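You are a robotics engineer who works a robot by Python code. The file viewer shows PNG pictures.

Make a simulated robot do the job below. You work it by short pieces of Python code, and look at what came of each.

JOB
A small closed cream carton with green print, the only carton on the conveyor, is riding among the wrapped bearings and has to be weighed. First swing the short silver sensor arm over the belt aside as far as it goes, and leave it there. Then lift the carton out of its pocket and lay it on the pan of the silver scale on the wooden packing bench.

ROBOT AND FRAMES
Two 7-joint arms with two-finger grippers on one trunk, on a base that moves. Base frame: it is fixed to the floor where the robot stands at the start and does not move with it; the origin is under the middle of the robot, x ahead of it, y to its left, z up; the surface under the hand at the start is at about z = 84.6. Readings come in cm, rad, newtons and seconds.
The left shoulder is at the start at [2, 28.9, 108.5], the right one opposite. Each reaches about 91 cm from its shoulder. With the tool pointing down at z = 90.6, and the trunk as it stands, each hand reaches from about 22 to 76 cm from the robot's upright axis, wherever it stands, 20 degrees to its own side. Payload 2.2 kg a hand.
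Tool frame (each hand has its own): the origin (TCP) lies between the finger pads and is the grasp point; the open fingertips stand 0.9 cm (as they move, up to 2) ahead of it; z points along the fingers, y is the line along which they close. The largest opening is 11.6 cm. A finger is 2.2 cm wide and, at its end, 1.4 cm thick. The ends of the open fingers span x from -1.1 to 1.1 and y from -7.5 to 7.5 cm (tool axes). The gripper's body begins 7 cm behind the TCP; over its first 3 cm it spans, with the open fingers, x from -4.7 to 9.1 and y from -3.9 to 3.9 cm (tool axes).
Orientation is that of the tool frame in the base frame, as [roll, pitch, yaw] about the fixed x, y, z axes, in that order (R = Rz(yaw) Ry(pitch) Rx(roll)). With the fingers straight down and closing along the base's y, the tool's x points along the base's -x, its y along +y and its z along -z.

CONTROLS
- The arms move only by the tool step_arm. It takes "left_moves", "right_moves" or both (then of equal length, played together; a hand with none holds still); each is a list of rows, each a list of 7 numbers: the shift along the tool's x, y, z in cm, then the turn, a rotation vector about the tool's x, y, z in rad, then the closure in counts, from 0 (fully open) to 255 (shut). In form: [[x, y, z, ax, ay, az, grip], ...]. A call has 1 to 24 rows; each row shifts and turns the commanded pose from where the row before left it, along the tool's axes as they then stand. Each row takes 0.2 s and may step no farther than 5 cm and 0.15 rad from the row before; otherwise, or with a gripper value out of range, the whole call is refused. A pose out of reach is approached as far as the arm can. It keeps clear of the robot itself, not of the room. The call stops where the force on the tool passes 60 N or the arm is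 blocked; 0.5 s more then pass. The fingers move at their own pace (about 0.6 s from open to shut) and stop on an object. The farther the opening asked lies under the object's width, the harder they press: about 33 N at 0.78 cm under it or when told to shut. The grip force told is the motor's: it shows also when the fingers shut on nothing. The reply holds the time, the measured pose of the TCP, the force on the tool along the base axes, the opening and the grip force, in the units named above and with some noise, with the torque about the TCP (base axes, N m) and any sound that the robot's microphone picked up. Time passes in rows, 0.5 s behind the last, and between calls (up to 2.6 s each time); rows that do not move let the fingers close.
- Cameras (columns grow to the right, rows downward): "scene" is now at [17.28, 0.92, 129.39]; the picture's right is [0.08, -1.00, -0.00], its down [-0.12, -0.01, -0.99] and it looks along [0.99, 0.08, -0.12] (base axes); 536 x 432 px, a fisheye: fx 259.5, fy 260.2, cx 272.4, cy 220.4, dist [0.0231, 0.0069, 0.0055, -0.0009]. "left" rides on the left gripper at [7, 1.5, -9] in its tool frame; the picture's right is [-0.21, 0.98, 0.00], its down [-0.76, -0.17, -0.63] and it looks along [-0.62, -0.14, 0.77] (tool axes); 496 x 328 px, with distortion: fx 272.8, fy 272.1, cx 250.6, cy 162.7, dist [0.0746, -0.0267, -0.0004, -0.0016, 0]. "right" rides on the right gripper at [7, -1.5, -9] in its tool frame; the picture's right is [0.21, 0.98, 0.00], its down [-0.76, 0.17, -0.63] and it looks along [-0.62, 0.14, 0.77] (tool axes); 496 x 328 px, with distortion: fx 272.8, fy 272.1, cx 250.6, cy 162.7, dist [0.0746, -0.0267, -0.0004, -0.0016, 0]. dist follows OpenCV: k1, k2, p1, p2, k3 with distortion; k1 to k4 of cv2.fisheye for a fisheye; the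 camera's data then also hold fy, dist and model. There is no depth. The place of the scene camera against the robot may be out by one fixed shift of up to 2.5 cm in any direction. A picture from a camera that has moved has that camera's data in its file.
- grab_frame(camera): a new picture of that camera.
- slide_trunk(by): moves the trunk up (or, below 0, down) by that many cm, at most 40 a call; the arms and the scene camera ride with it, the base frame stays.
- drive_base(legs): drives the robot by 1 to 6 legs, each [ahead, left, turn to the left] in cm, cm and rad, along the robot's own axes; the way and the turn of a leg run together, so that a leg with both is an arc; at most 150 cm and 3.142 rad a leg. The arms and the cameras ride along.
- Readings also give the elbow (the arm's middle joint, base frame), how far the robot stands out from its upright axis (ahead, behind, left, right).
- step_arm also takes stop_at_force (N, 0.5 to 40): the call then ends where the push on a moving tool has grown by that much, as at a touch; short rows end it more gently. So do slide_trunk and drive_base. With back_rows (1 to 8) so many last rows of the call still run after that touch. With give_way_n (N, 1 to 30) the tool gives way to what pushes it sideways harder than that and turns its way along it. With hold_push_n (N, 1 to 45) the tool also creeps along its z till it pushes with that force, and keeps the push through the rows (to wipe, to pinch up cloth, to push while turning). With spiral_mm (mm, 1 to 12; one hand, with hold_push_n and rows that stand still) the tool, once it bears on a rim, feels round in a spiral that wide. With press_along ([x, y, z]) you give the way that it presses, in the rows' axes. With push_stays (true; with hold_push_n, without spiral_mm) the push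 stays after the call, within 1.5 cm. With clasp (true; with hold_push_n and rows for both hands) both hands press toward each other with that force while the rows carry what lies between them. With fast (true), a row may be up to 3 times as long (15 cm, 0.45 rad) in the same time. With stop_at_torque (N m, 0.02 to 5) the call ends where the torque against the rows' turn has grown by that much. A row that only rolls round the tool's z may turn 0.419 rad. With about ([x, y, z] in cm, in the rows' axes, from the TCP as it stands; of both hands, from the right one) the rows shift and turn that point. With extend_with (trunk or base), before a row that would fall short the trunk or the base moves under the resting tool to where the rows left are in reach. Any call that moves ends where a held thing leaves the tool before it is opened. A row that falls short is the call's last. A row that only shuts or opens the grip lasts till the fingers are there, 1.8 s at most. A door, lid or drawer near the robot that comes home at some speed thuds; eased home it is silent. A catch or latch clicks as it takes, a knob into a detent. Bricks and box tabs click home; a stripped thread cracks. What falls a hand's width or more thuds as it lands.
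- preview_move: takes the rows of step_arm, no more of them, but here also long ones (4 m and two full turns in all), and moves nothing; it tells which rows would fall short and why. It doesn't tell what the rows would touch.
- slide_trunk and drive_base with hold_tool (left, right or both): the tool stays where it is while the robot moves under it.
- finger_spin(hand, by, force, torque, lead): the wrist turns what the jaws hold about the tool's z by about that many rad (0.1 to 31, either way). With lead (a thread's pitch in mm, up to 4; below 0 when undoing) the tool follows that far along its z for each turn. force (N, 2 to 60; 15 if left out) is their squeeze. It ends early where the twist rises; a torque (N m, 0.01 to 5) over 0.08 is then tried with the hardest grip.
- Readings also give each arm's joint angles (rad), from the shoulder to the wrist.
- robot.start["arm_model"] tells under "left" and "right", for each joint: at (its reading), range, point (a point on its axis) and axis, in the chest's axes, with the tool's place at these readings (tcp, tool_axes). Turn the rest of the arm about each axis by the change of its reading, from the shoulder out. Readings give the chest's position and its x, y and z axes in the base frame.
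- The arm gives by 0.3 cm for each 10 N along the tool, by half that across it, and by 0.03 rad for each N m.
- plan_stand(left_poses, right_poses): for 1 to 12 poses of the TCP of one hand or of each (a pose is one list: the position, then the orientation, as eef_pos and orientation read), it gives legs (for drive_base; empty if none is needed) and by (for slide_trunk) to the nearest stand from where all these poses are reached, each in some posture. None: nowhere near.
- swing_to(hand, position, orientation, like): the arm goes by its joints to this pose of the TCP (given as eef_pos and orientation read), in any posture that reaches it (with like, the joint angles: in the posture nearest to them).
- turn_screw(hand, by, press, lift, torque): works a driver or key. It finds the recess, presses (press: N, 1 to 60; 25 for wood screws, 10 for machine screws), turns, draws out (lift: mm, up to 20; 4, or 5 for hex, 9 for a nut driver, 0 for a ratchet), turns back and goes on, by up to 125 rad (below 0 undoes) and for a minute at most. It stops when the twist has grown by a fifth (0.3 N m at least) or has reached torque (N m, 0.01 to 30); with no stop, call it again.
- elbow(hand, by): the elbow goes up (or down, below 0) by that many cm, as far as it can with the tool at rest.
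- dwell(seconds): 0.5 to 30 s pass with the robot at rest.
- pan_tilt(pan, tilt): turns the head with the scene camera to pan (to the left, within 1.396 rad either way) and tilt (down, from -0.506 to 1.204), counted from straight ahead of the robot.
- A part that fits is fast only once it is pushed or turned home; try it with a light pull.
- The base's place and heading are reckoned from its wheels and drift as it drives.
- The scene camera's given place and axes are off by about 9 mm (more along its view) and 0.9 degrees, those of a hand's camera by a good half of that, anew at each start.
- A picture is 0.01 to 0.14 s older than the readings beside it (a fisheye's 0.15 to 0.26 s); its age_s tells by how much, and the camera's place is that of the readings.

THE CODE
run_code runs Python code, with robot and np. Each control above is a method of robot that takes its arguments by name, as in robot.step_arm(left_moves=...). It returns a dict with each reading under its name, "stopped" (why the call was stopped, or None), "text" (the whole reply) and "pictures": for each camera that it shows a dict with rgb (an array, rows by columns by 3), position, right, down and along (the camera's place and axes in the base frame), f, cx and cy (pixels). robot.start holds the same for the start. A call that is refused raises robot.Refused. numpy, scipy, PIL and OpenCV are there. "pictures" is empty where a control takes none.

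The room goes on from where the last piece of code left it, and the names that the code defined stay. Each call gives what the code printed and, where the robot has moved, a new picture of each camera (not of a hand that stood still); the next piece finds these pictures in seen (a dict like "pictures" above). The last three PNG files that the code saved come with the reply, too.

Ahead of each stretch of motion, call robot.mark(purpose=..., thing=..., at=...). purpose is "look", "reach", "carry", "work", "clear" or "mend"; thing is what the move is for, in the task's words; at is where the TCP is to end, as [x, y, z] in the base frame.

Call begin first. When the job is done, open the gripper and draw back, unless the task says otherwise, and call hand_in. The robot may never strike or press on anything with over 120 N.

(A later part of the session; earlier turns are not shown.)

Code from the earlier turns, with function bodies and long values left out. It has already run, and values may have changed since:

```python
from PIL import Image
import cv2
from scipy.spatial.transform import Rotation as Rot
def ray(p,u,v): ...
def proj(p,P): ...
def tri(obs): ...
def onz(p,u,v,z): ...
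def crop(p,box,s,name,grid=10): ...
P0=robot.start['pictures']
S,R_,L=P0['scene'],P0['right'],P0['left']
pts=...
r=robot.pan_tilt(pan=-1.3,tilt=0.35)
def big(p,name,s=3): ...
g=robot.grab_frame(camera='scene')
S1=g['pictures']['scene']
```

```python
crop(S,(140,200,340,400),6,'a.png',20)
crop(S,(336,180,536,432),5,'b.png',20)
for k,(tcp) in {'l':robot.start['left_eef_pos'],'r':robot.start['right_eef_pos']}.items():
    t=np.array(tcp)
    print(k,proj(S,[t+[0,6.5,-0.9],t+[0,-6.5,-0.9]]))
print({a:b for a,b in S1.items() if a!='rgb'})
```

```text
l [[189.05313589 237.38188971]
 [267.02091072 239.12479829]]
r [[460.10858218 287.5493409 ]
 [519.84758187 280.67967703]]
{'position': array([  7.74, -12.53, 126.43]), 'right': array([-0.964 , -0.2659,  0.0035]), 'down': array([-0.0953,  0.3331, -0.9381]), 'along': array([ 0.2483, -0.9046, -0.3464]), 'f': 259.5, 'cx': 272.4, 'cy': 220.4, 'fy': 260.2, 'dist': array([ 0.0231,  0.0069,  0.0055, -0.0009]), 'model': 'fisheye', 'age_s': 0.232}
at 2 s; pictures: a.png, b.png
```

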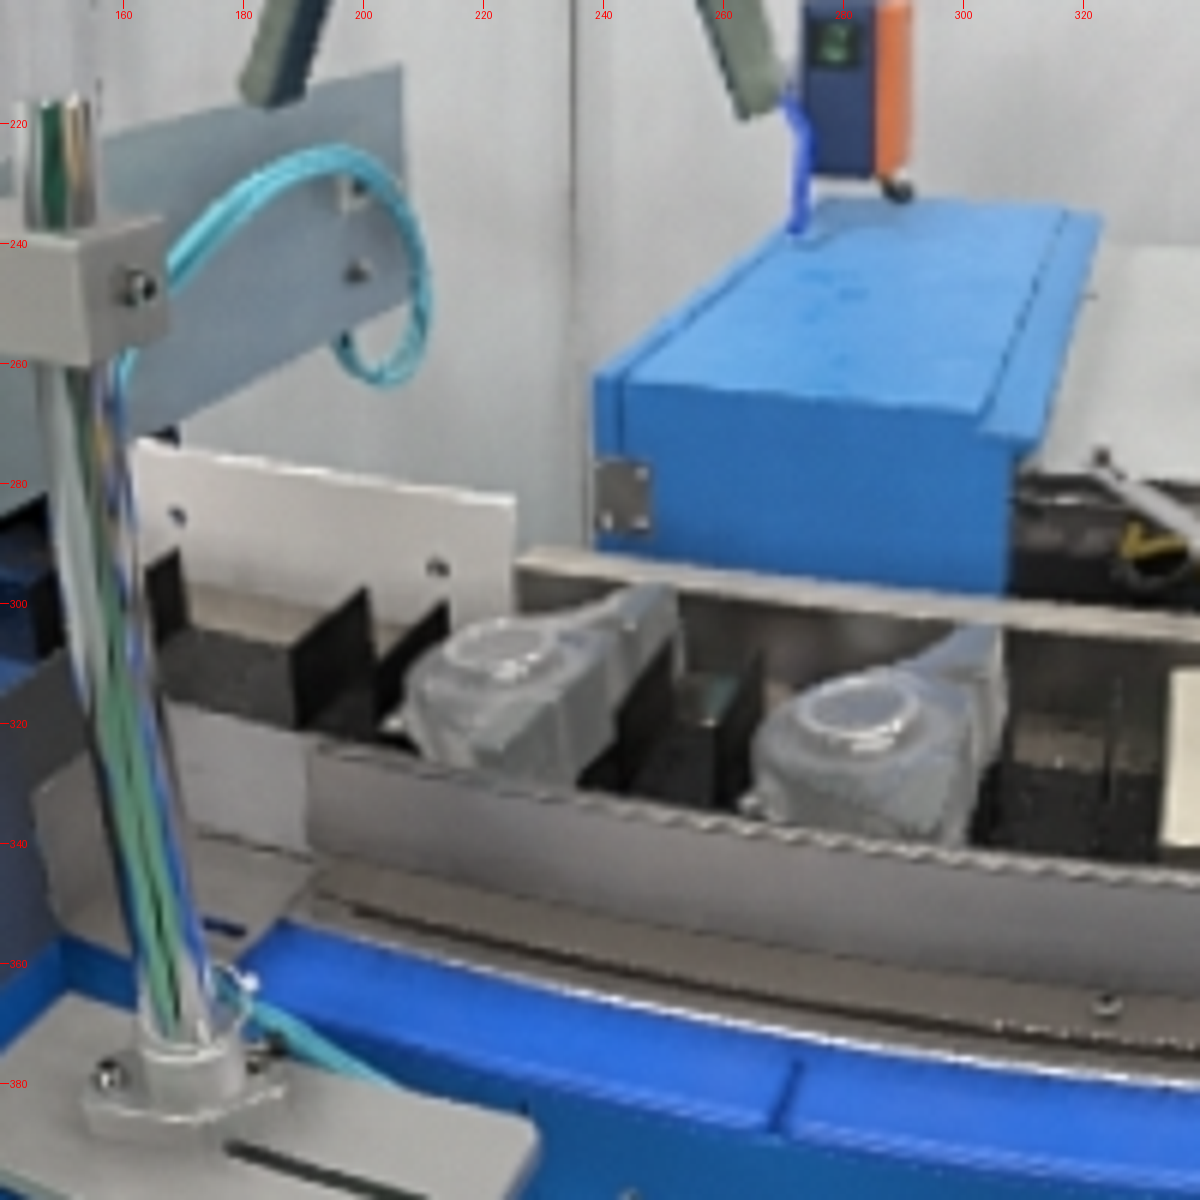

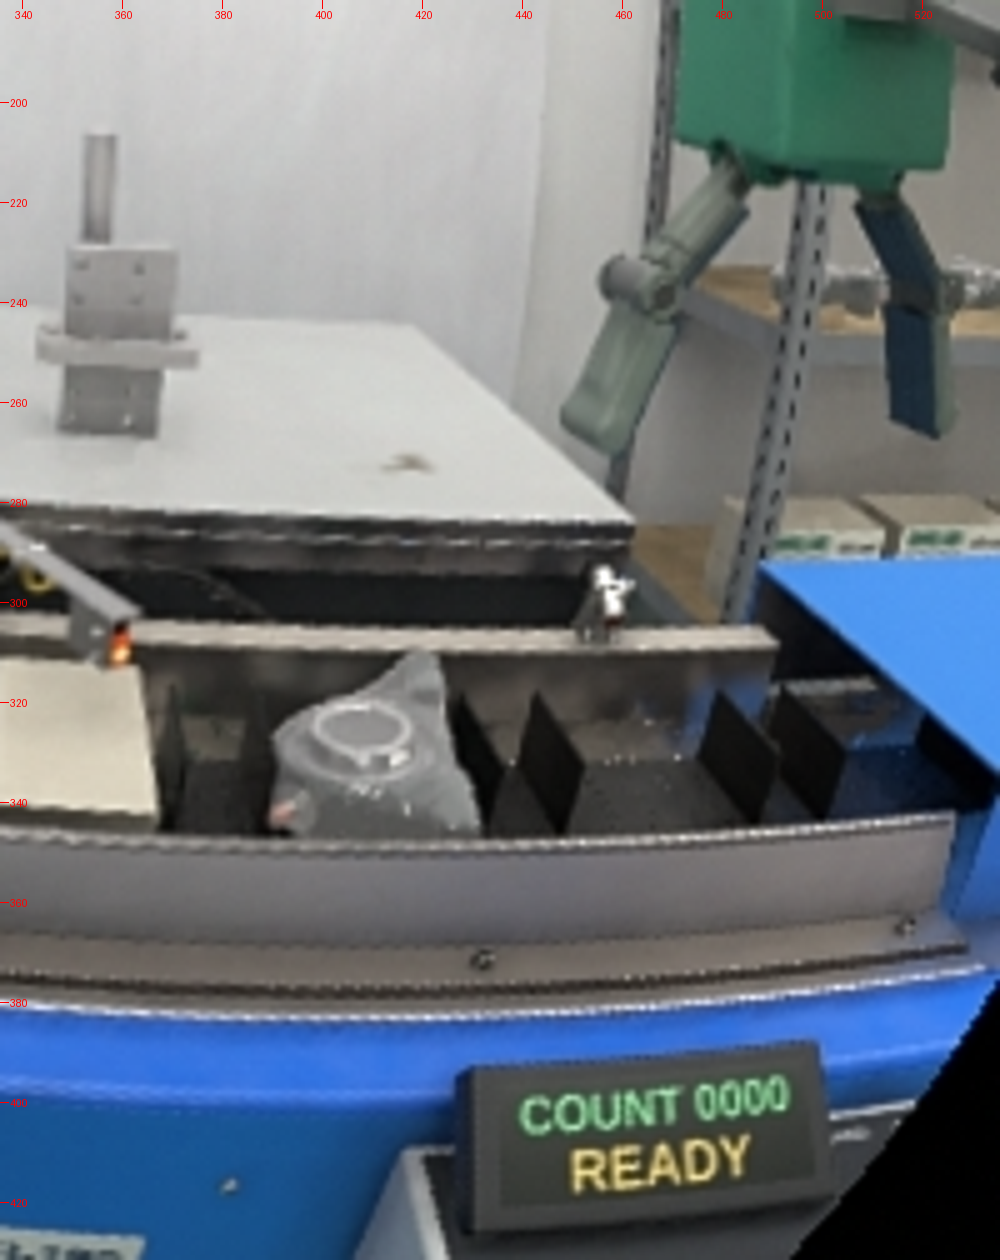

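```python
from scipy.optimize import least_squares
def adj(p,c):
    # c: 3 shift in cam axes (cm), 3 rotvec in cam axes, optional 3 fixed shift in base/robot axes
    Rm=np.stack([p['right'],p['down'],p['along']],1)
    q=dict(p); q['position']=np.array(p['position'])+Rm@c[:3]
    if len(c)>6:
        h=p.get('heading',0.); q['position']=q['position']+Rot.from_euler('z',h).apply(c[6:9])
    R2=Rm@Rot.from_rotvec(c[3:6]).as_matrix()
    q['right'],q['down'],q['along']=R2.T
    return q
obs={
'cnl':[('S',332.7,339.5),('R',330,182.7),('L',144.5,124.7)],
'cnr':[('S',367,342.3),('R',287.7,170),('L',96,126.7)],
'cfl':[('S',334.7,311),('R',291,232),('L',166.5,188)],
'cfr':[('S',363,312.5),('R',254.7,222.7)],
'pivtop':[('S',323,274.5),('R',295.3,295),('L',192.8,247.5)],
'pivbase':[('S',323,277.5),('R',294.7,289.5),('L',192.7,242)],
'tie':[('S',342.5,289),('R',288,262.6),('L',153,216.3)],
'tip':[('S',360.5,302),('R',282.3,232.3)],
'sensbot':[('S',359.5,312.5),('R',281.4,218.3)],
'screw1':[('S',323.7,367),('R',349.7,145.8),('L',149.2,81.2)],
'screw2':[('S',432,371.5),('R',208.7,97.8),('S1',70.8,316.5)],
'screw3':[('S',516.5,365),('R',22,32.2),('S1',144.8,270)],
'stain':[('S',417,272),('R',121.5,283.5),('L',52,276.3),('S1',29,232)],
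'dispTL':[('S',429,392.5),('R',246.5,59.3),('S1',74,336)],
'rivet':[('S',381.2,416.5),('R',296,61.7),('L',59.7,22.3),('S1',57,384.3)],
'hingeTR':[('S',246.7,278),('L',315.5,224.3)],
'railend':[('S',224.5,293.8),('L',338.7,189.5)],
'bluecorner':[('S',311,273),('R',311,295),('L',209.5,246.3)],
'tablecorner':[('S',462,284),('S1',73.3,225)],
'hoodcorner':[('S',487,291.8),('S1',101,222.5)],
'dispTR':[('S',499,387.8),('S1',131.7,297.5)],
'railR':[('S',525.5,342.5),('S1',143.3,249.5)],
}
cams={'S':S,'S1':S1,'R':R_,'L':L}
names=list(obs)
X0=np.array([tri([(cams[c],u,v) for c,u,v in obs[n]])[0] for n in names])
tl=np.array(robot.start['left_eef_pos']);tr=np.array(robot.start['right_eef_pos'])
known=[('S',tl+[0,6.5,-0.9],184.5,217),('S',tl+[0,-6.5,-0.9],266,218.5),('S',tr+[0,6.5,-0.9],454.5,267.5),('S',tr+[0,-6.5,-0.9],520.5,265),('S1',tr+[0,-6.5,-0.9],70.5,188.5)]
def getc(x): return {'S':adj(S,x[:9]),'S1':adj(S1,x[:9]),'R':adj(R_,x[9:15]),'L':adj(L,x[15:21])}
def res(x):
    C=getc(x);X=x[21:].reshape(-1,3);r=[]
    for n,P in zip(names,X):
        for c,u,v in obs[n]: r+=list((proj(C[c],P)[0]-[u,v])/0.7)
    for c,P,u,v in known: r+=list((proj(C[c],P)[0]-[u,v])/2.5)
    r+=list(x[:3]/0.6)+list(x[3:6]/0.01)+list(x[6:9]/1.5)
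    for k in (9,15): r+=list(x[k:k+3]/0.3)+list(x[k+3:k+6]/0.006)
    return np.array(r)
sol=least_squares(res,np.r_[np.zeros(21),X0.ravel()],loss='soft_l1')
x=sol.x;print(x[:21].round(3),sol.cost)
CAL={'scene':x[:9],'right':x[9:15],'left':x[15:21]}
C=getc(x)
for n,P in zip(names,x[21:].reshape(-1,3)): print(n,P.round(2),[ (proj(C[c],P)[0]-[u,v]).round(1).tolist() for c,u,v in obs[n]])
for c,P,u,v in known: print(proj(C[c],P)[0]-[u,v])
```

```text
[ 6.050e-01  3.040e-01 -1.350e-01 -2.300e-02 -1.000e-02 -9.000e-03
 -3.610e-01 -4.150e-01 -1.942e+00  5.700e-02 -2.770e-01 -9.800e-02
  1.000e-03  4.000e-03  1.000e-03 -2.000e-03  2.620e-01  1.180e-01
 -0.000e+00  5.000e-03  2.000e-03] 17.756695013832207
cnl [ 70.57 -10.05  90.27] [[0.1, 0.3], [0.2, 0.0], [-0.0, 0.2]]
cnr [ 69.33 -18.3   90.15] [[-0.2, -0.0], [0.0, -0.3], [-0.1, 0.3]]
cfl [ 85.62 -12.51  90.32] [[0.3, -0.1], [0.1, -0.1], [0.1, 0.1]]
cfr [ 84.22 -20.71  90.4 ] [[0.0, 0.0], [0.0, 0.0]]
pivtop [96.16 -9.28 98.11] [[-0.3, -0.5], [-0.1, -0.1], [-0.0, -0.1]]
pivbase [95.81 -9.35 97.1 ] [[-0.1, -0.2], [0.0, -0.3], [-0.0, 0.2]]
tie [ 86.22 -13.84  97.12] [[-1.2, 0.2], [-0.1, -0.2], [-0.3, 0.3]]
tip [ 77.41 -17.57  97.21] [[0.1, 0.2], [0.0, 0.1]]
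sensbot [ 77.13 -17.55  94.37] [[-0.1, -0.2], [-0.0, -0.1]]
screw1 [64.91 -7.71 86.1 ] [[-0.1, 0.8], [0.1, 0.3], [-0.2, 0.1]]
screw2 [ 60.97 -33.4   86.09] [[0.1, -0.3], [0.1, 0.1], [0.3, 0.2]]
screw3 [ 57.35 -58.2   85.82] [[0.0, -0.5], [0.0, -0.0], [0.2, 0.4]]
stain [100.77 -45.04  96.88] [[0.6, -0.1], [0.0, 0.1], [0.2, -0.2], [-0.1, -0.3]]
dispTL [ 53.56 -28.97  87.07] [[0.0, -0.4], [-0.3, -0.3], [-0.7, 0.6]]
rivet [ 54.68 -20.3   79.66] [[0.1, 0.0], [0.0, 0.1], [0.3, -0.4], [0.1, -0.5]]
hingeTR [98.81 16.47 94.69] [[-1.1, 0.3], [-0.4, 0.2]]
railend [93.2  22.43 90.95] [[0.5, -0.1], [0.2, -0.1]]
bluecorner [96.38 -5.68 98.13] [[0.7, 0.5], [-0.0, 2.3], [0.2, -0.6]]
tablecorner [ 89.22 -57.4   96.03] [[-0.0, 0.1], [-0.0, -0.1]]
hoodcorner [ 86.64 -67.64  93.39] [[-0.1, 0.3], [-0.0, -0.3]]
dispTR [ 49.89 -45.07  87.7 ] [[-0.0, 0.1], [-0.0, -0.1]]
railR [ 59.52 -61.38  90.58] [[0.0, -0.0], [0.0, 0.0]]
[ 2.10084323 -0.15390537]
[-2.61007641 -0.2296098 ]
[2.64620292 1.201933  ]
[-2.07377394 -0.06105808]
[ 0.65072233 -0.17449834]
at 2 s; pictures: none, as the robot has not moved
```

```python
Sc,S1c,Rc,Lc=C['S'],C['S1'],C['R'],C['L']
ang=np.arctan2(64.91-57.35,-7.71+58.2); print(np.degrees(ang))
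A=-ang  # conveyor normal heading
ex=np.array([np.cos(A),np.sin(A),0]);ey=np.array([-np.sin(A),np.cos(A),0])
def cv(P): P=np.array(P);return np.array([P@ex,P@ey,P[2]]).round(2)
PT={n:P for n,P in zip(names,x[21:].reshape(-1,3))}
for n in names: print(n,cv(PT[n]))
print('dividers')
for nm,o in {'divL far top':[(Lc,176.5,182),(Rc,308,229),(Sc,325.5,312)],'divL near top':[(Lc,167.3,144),(Rc,296,212)],
 'divL2 far top':[(Lc,200.7,180),(Rc,328.8,234)],'divL2 near top':[(Lc,193,143.5),(Rc,352,208)],'divL2 near bottom':[(Lc,196,131),(Rc,344,192.5)],'divL2 far bottom':[(Lc,205,163),(Rc,323,214.5)],
 'divR far top':[(Sc,370,316),(Rc,251,213)]}.items():
    X,e=tri(o);print(nm,X,cv(X),e)
print('panel', [cv(onz(S1c,u,v,z)) for u,v,z in [(78,357,84),(113,392,81),(241,278,81),(203,265,84)]])
print('panel corner',tri([(Sc,416.5,409.5),(S1c,77.5,357),(Rc,256,48.5)]))
for z in (80,85,88): print('bracket',z,[onz(Sc,u,v,z) for u,v in [(229,388),(212,420),(128,387),(170,378)]])
print('post top',[onz(Sc,149,217,z) for z in (118,120,122)])
crop(L,(300,0,496,160),6,'a.png',20)
crop(R_,(100,100,300,260),6,'b.png',20)
crop(S1,(0,200,260,432),5,'c.png',20)
```

```text
8.515782404350059
cnl [71.28  0.51 90.27]
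cnr [71.28 -7.83 90.15]
cfl [86.53  0.31 90.32]
cfr [86.36 -8.01 90.4 ]
pivtop [96.48  5.07 98.11]
pivbase [96.13  4.94 97.1 ]
tie [87.32 -0.92 97.12]
tip [79.16 -5.92 97.21]
sensbot [78.88 -5.93 94.37]
screw1 [65.34  1.99 86.1 ]
screw2 [ 65.24 -24.    86.09]
screw3 [ 65.34 -49.07  85.82]
stain [106.33 -29.62  96.88]
dispTL [ 57.26 -20.72  87.07]
rivet [ 57.08 -11.97  79.66]
hingeTR [95.28 30.92 94.69]
railend [88.85 35.98 90.95]
bluecorner [96.16  8.65 98.13]
tablecorner [ 96.73 -43.56  96.03]
hoodcorner [ 95.7  -54.07  93.39]
dispTR [ 56.01 -37.19  87.7 ]
railR [ 67.96 -51.89  90.58]
dividers
divL far top [83.84 -9.51 90.77] [84.32  3.01 90.77] [0.18, 0.28, 0.13]
divL near top [ 80.23 -11.46  86.39] [81.04  0.55 86.39] [2.47, 2.47]
divL2 far top [84.5  -4.69 90.61] [84.26  7.87 90.61] [0.19, 0.19]
divL2 near top [76.02 -3.32 90.25] [75.67  7.97 90.25] [0.03, 0.03]
divL2 near bottom [76.24 -3.51 85.79] [75.92  7.82 85.79] [0.06, 0.06]
divL2 far bottom [84.73 -4.59 85.05] [84.48  8.01 85.05] [0.11, 0.11]
divR far top [ 81.29 -22.11  90.69] [83.67 -9.83 90.69] [0.11, 0.11]
panel [array([ 54.83, -18.95,  84.  ]), array([ 44.37, -19.27,  81.  ]), array([ 42.99, -65.47,  81.  ]), array([ 54.27, -62.29,  84.  ])]
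panel corner (array([ 53.36, -27.44,  82.25]), [0.04, 0.09, 0.1])
bracket 80 [array([62.27, 14.14, 80.  ]), array([51.81, 15.37, 80.  ]), array([55.53, 38.24, 80.  ]), array([62.19, 29.55, 80.  ])]
bracket 85 [array([57.45, 12.63, 85.  ]), array([48.1 , 13.73, 85.  ]), array([51.43, 34.17, 85.  ]), array([57.38, 26.4 , 85.  ])]
bracket 88 [array([54.55, 11.72, 88.  ]), array([45.87, 12.75, 88.  ]), array([48.96, 31.73, 88.  ]), array([54.49, 24.52, 88.  ])]
post top [array([ 79.4 ,  39.85, 118.  ]), array([ 65.73,  31.12, 120.  ]), array([ 52.07,  22.4 , 122.  ])]
at 2 s; pictures: a.png, b.png, c.png
```

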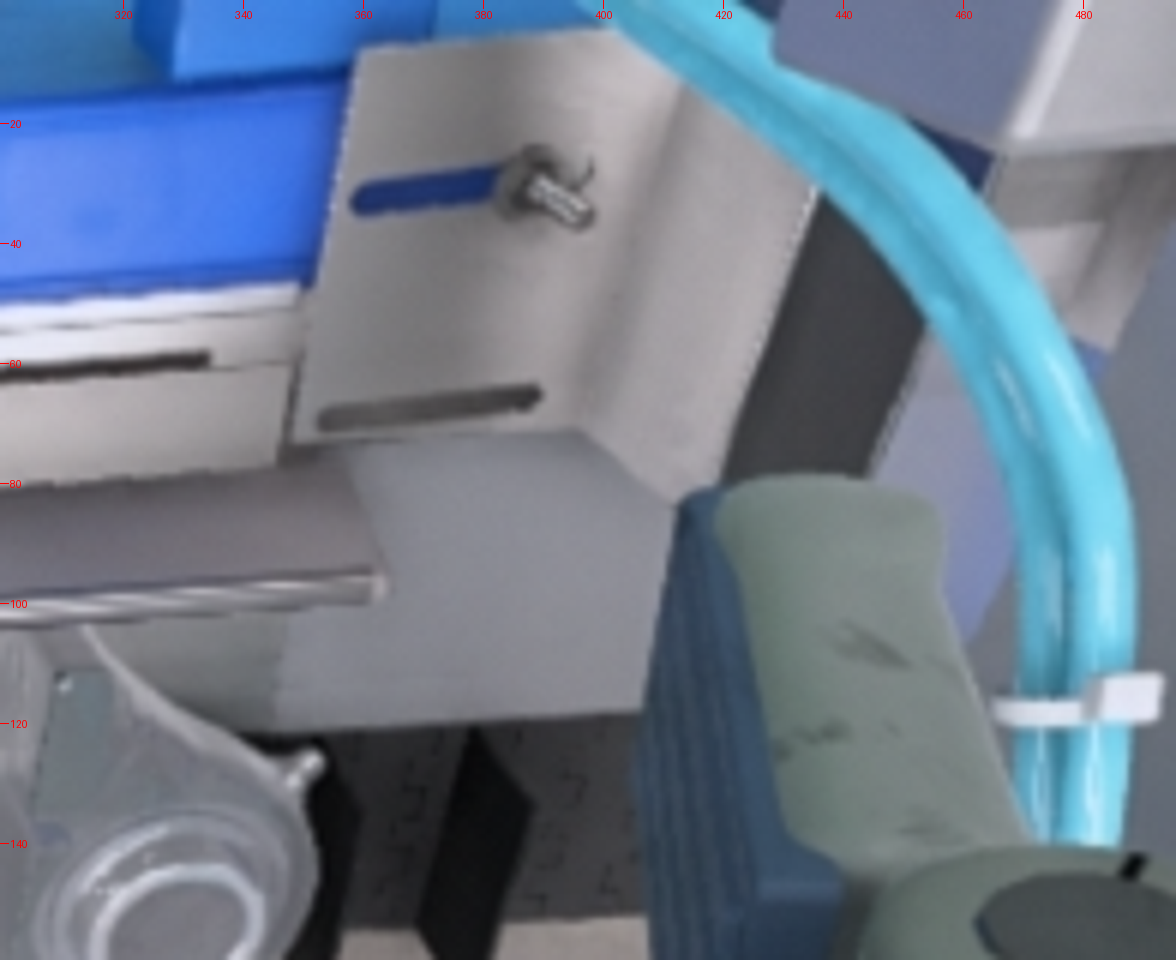

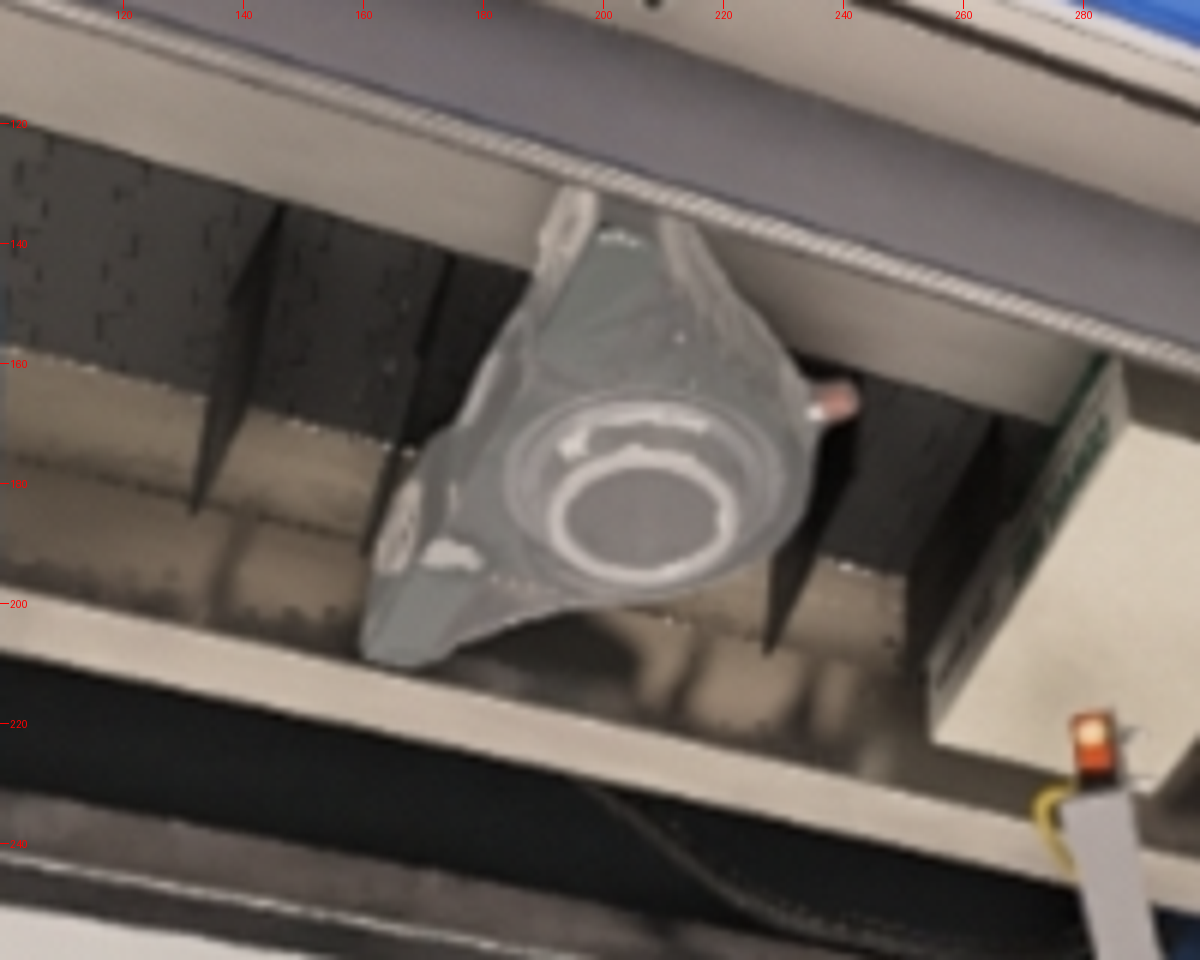

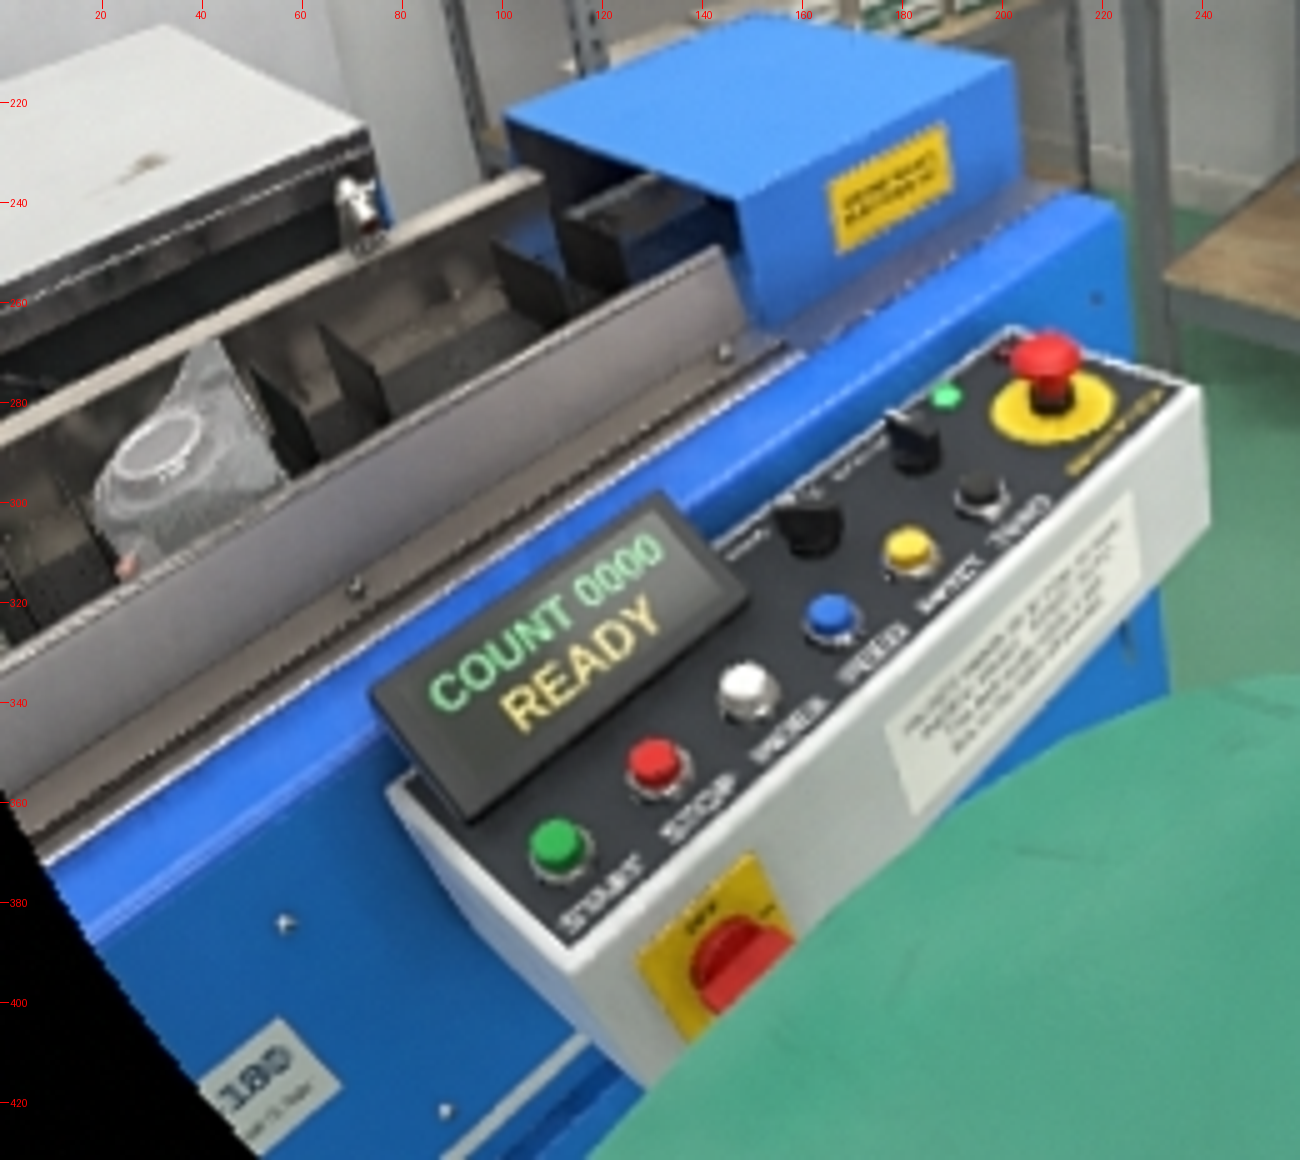

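```python
robot.mark(purpose="look",thing="room beside the conveyor",at=robot.start['right_eef_pos'])
r=robot.pan_tilt(pan=0.85,tilt=0.55)
g=robot.grab_frame(camera='scene'); S2=g['pictures']['scene']; big(S2,'a.png')
S2c=adj(S2,CAL['scene'])
print(S2c['position'])
```

```text
[ 12.2820415    8.03054948 121.82688119]
at 4 s; pictures: scene, a.png
```

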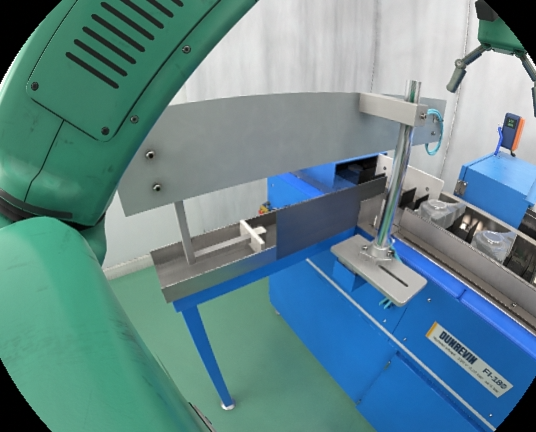

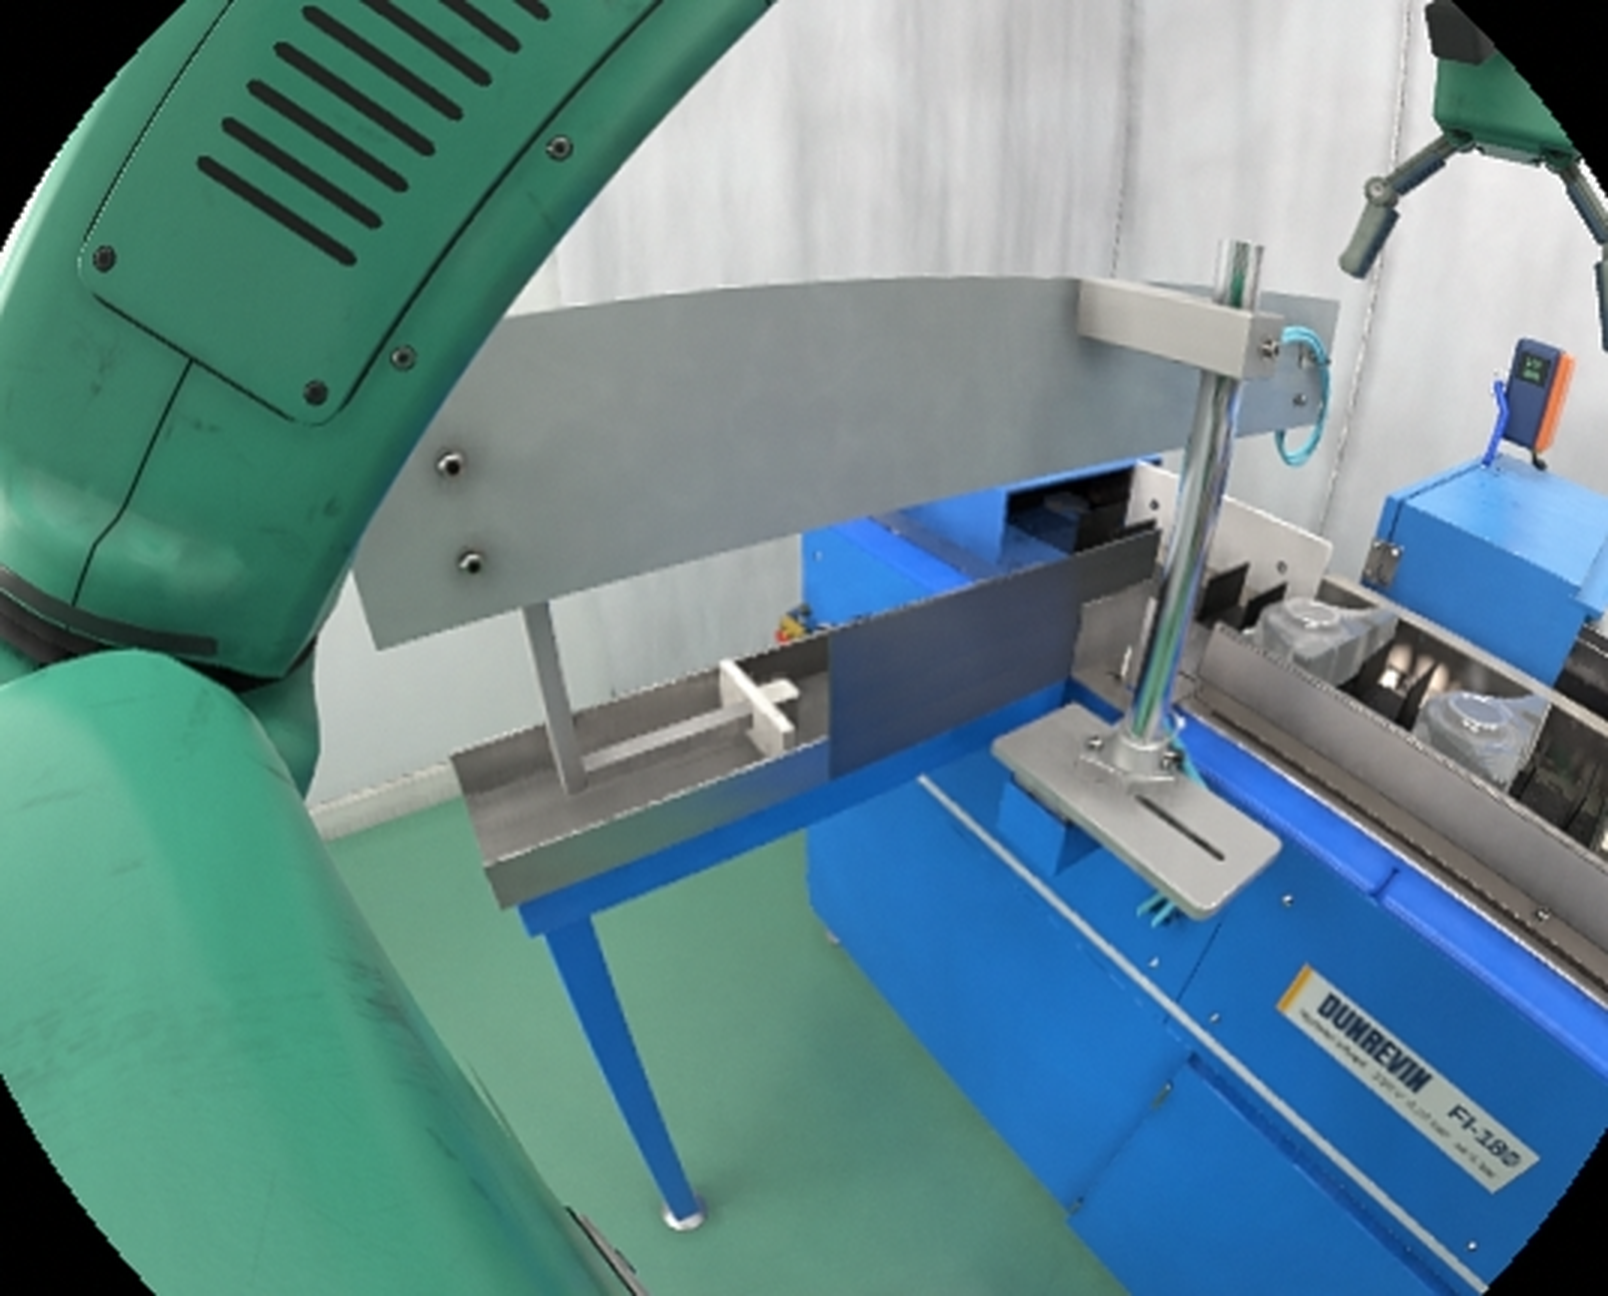

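```python
for nm,o in {'post top':[(Sc,149,217),(S2c,413.7,80.7)],'clamp screw':[(Sc,162.5,247.5),(S2c,423,116)],'clamp left top':[(Sc,107,236),(S2c,359.7,92.7)],
 'bracket near R':[(Sc,211,420),(S2c,400,305)],'bracket near L':[(Sc,127.5,388),(S2c,330.5,248)],'dark plate bottom':[(Sc,77.5,418),(S2c,277,259.5)],'dark top':[(Sc,58,369),(S2c,276,209)],
 'plate far top':[(Sc,206.5,210),(S2c,446,100)],'white':[(Sc,32,383.5),(S2c,241,220)]}.items():
    X,e=tri(o);print(nm,X,cv(X),e)
print('foot',onz(S2c,228,405,0),cv(onz(S2c,228,405,0)))
def oncy(p,u,v,cy):
    o,d=ray(p,u,v);return o+d*(cy-o@ey)/(d@ey)
for cy in (42,45):print('plate near bottom',oncy(S2c,126,216,cy))
def fromcv(P): return P[0]*ex+P[1]*ey+np.array([0,0,P[2]])
Rdown=np.diag([-1.,1,-1])
def tool(yaw,tilt,roll=0):
    # tilt>0: fingers point forward
    return Rot.from_euler('z',yaw).as_matrix()@Rot.from_euler('y',-tilt).as_matrix()@Rdown@Rot.from_euler('z',roll).as_matrix()
def eul(Rm): return Rot.from_matrix(Rm).as_euler('xyz').tolist()
for tl_ in (0.5,0.7,0.9,1.1):
    poses=[list(fromcv([79,-3,95.5]))+eul(tool(A,tl_)),list(fromcv([93,-13.3,95.5]))+eul(tool(A,tl_))]
    r=robot.plan_stand(right_poses=poses);print(tl_,r['text'] if r else r)
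for tl_ in (0,0.2,0.4,0.6):
    poses=[list(fromcv([79,-3.7,88]))+eul(tool(A,tl_)),list(fromcv([79,-3.7,102]))+eul(tool(A,tl_))]
    r=robot.plan_stand(right_poses=poses);print(tl_,r['text'] if r else r)
```

```text
post top [ 52.93  23.03 121.98] [ 48.94  30.61 121.98] [0.13, 0.13]
clamp screw [ 52.81  20.73 117.07] [ 49.16  28.32 117.07] [0.03, 0.03]
clamp left top [ 52.72  32.33 118.55] [ 47.35  39.78 118.55] [0.16, 0.16]
bracket near R [46.9  13.41 86.59] [44.4  20.21 86.59] [0.02, 0.02]
bracket near L [49.14 32.16 87.45] [43.84 39.08 87.45] [0.04, 0.04]
dark plate bottom [37.56 36.25 88.19] [31.78 41.41 88.19] [0.12, 0.12]
dark top [39.76 39.07 97.3 ] [33.54 44.53 97.3 ] [0.22, 0.22]
plate far top [ 91.08  26.72 118.78] [ 86.12  39.91 118.78] [0.03, 0.03]
white [38.37 49.31 90.6 ] [30.65 54.45 90.6 ] [0.09, 0.09]
foot [20.82 48.85  0.  ] [13.36 51.39  0.  ]
plate near bottom [ 14.59898002  40.28226374 105.71557458]
plate near bottom [ 14.81458112  43.2834246  104.21634814]
0.5 legs: [[22.5, 0.0, 0.0]]
by: 0.0
0.7 legs: [[22.5, 7.5, 0.0]]
by: 0.0
0.9 legs: [[15.0, 0.0, 0.0]]
by: 0.0
1.1 legs: [[15.0, 0.0, 0.0]]
by: 0.0
0 legs: [[22.5, 7.5, 0.0]]
by: 0.0
0.2 legs: [[22.5, 0.0, 0.0]]
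by: 0.0
0.4 legs: [[15.0, 0.0, 0.0]]
by: 0.0
0.6 legs: [[15.0, 0.0, 0.0]]
by: 0.0
at 4 s; pictures: scene
```

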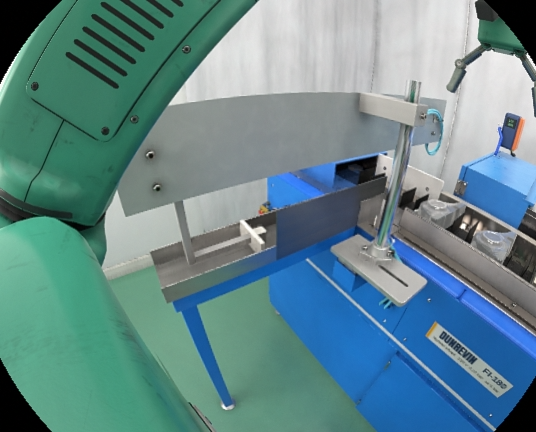

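```python
crop(S,(165,120,290,230),9,'a.png',10)
def Rm_of(o): return Rot.from_euler('xyz',o).as_matrix()
def rows_path(p0,R0,way,step=4.0,astep=0.12):
    # way: list of (pos,R,grip); straight segments
    rows=[];p=np.array(p0,float);Rm=R0.copy()
    for P,Rt,g in way:
        P=np.array(P,float);rv=Rot.from_matrix(Rm.T@Rt).as_rotvec()
        n=int(max(1,np.ceil(np.linalg.norm(P-p)/step-1e-9),np.ceil(np.linalg.norm(rv)/astep-1e-9)))
        d=(P-p)/n
        for i in range(n):
            rows.append([*map(float,Rm.T@d),*map(float,rv/n),g]);Rm=Rm@Rot.from_rotvec(rv/n).as_matrix()
        p=P
    return rows
st=robot.grab_frame(camera='right'); print(st.keys())
p0=np.array(robot.start['right_eef_pos']);R0=Rm_of(robot.start['right_orientation'])
off=np.array([17.7,-1.5,0])
way=[(np.array([77,-1,104])-off,tool(0,.5),255),(np.array([78,-1.5,96])-off,tool(0,.5),255),(np.array([93,-13.3,96])-off,tool(0,.5),255),(np.array([79,-3.7,100])-off,tool(0,0),50),(np.array([79,-3.7,87.5])-off,tool(0,0),50)]
print(robot.preview_move(right_moves=rows_path(p0,R0,way,100,3))['text'])
```

```text
dict_keys(['stopped', 'text', 'taken', 'pictures'])
every row is in reach
at 4 s; pictures: scene, a.png
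```

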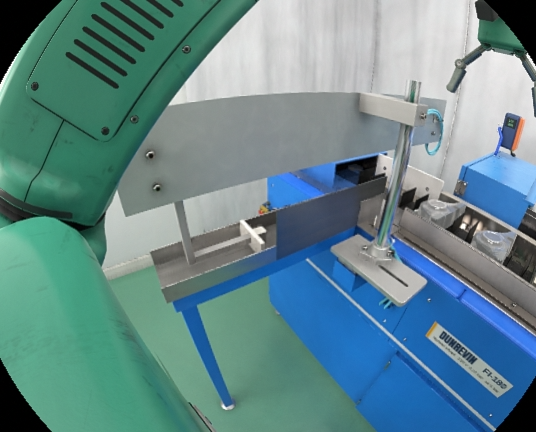

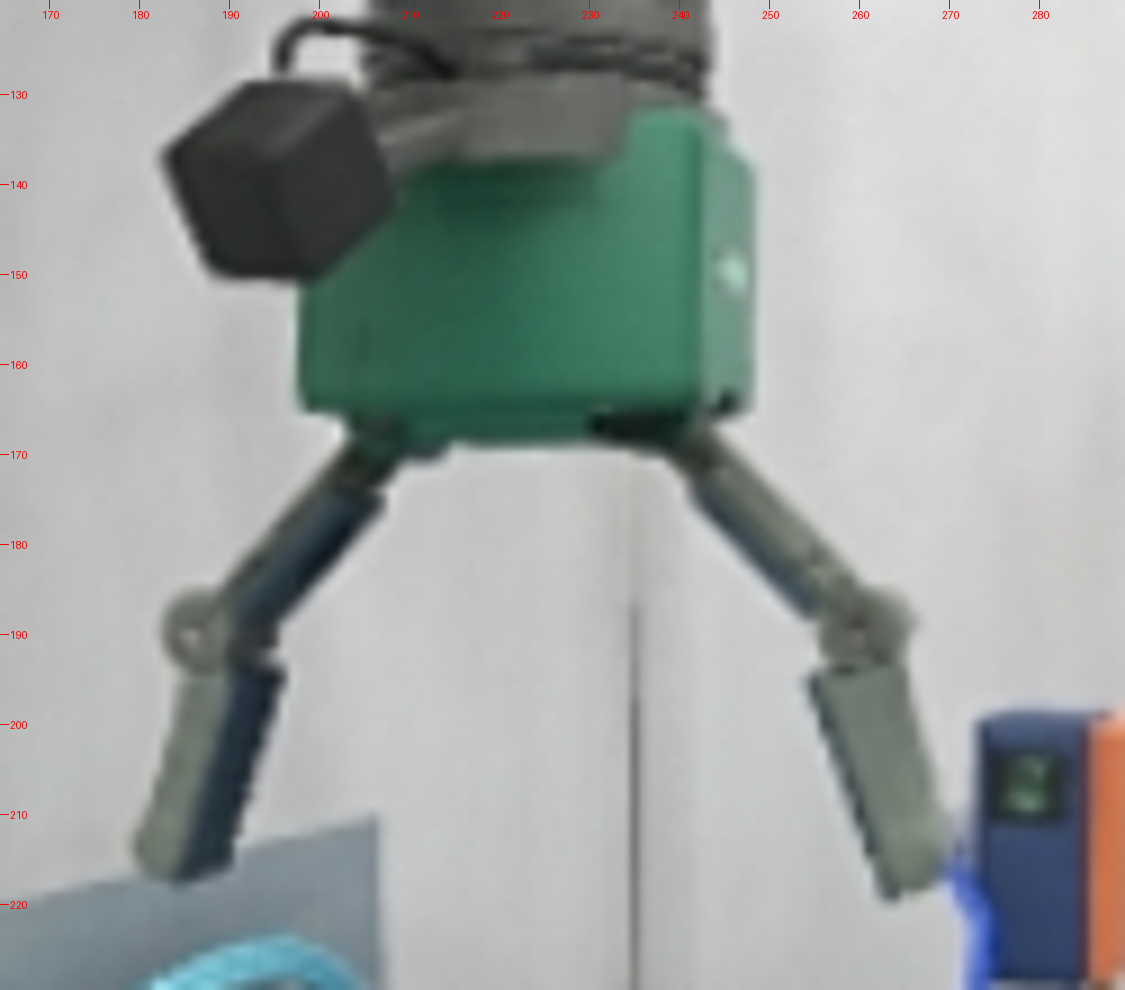

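```python
robot.mark(purpose="look",thing="sensor arm and carton",at=robot.start['left_eef_pos'])
r=robot.pan_tilt(pan=0.0,tilt=0.8)
g=robot.grab_frame(camera='scene'); S3=g['pictures']['scene']; big(S3,'a.png')
S3c=adj(S3,CAL['scene'])
print(S3c['position'])
print(proj(S3c,[PT[k] for k in ('cnl','cnr','cfl','cfr','pivtop','tip')])*3+1)
```

```text
[ 14.32645732  -1.13921177 118.98342063]
[[ 940.54558578  386.04094858]
 [1043.68516331  399.83594947]
 [ 947.94535521  315.86375885]
 [1034.25118957  325.78046977]
 [ 909.46632826  208.76286054]
 [1026.59139778  281.55292148]]
at 6 s; pictures: scene, a.png
```

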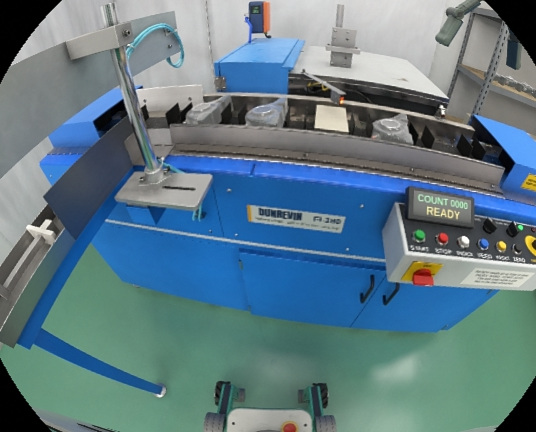

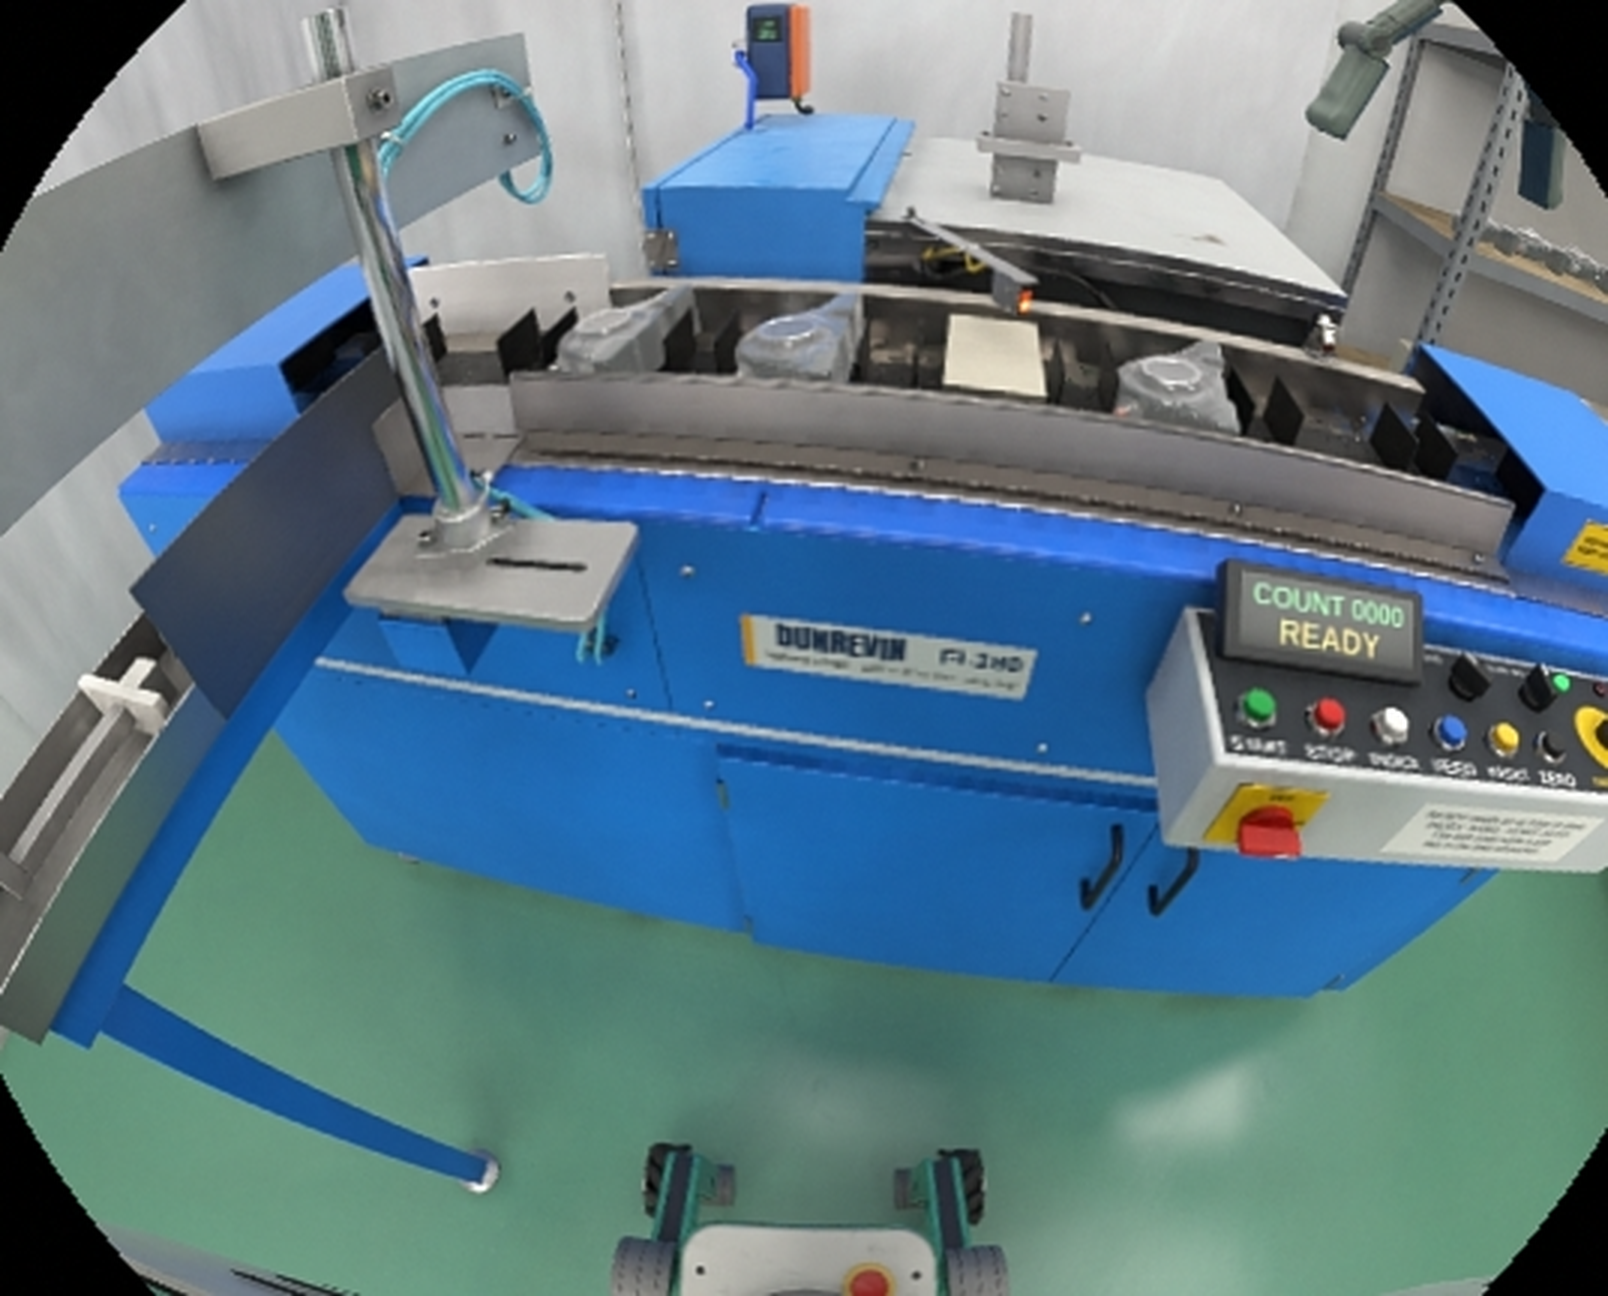

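```python
print('wheels',onz(S3c,222,381,8),onz(S3c,320,383,8),'deck',onz(S3c,270,408,30),onz(S3c,204,415,20),onz(S3c,335,420,20))
print('machine foot',cv(onz(S3c,251,313,4)),cv(onz(S3c,435,332,4)))
print('switch',[cv(tri(o)[0]) for o in ([(S3c,419,234),(S1c,111.2,369)],[(S3c,407,252.5),(S1c,113,392)],[(S3c,442.5,264),(S1c,150,370.3)])])
print('shoulder edges',ray(S3c,30,412)[1],ray(S3c,120,431)[1],ray(S3c,490,428)[1])
p0=np.array(robot.start['left_eef_pos']);R0=Rm_of(robot.start['left_orientation'])
off=np.array([18,-10,0])
way=[(np.array([77,-1,104])-off,tool(-.3,.6),255),(np.array([78,-1.5,96])-off,tool(-.3,.6),255),(np.array([93,-13.3,96])-off,tool(-.3,.6),255),(np.array([79,-3.7,100])-off,tool(0,0),50),(np.array([79,-3.7,87.5])-off,tool(0,0),50)]
print(robot.preview_move(left_moves=rows_path(p0,R0,way,100,3))['text'])
crop(S3,(290,55,380,145),11,'a.png')
```

```text
wheels [28.03 19.68  8.  ] [ 27.79 -19.89   8.  ] deck [17.15 -0.16 30.  ] [13.29 22.85 20.  ] [ 12.32 -22.53  20.  ]
machine foot [58.98 18.71  4.  ] [ 57.52 -73.26   4.  ]
switch [array([ 46.44, -21.92,  84.27]), array([ 42.32, -18.83,  83.67]), array([ 41.92, -27.54,  81.6 ])]
shoulder edges [-0.13566182  0.71082593 -0.69016112] [-0.11541143  0.48453506 -0.86712512] [-0.14171579 -0.6479545  -0.74837932]
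every row is in reach
at 6 s; pictures: scene, a.png
```

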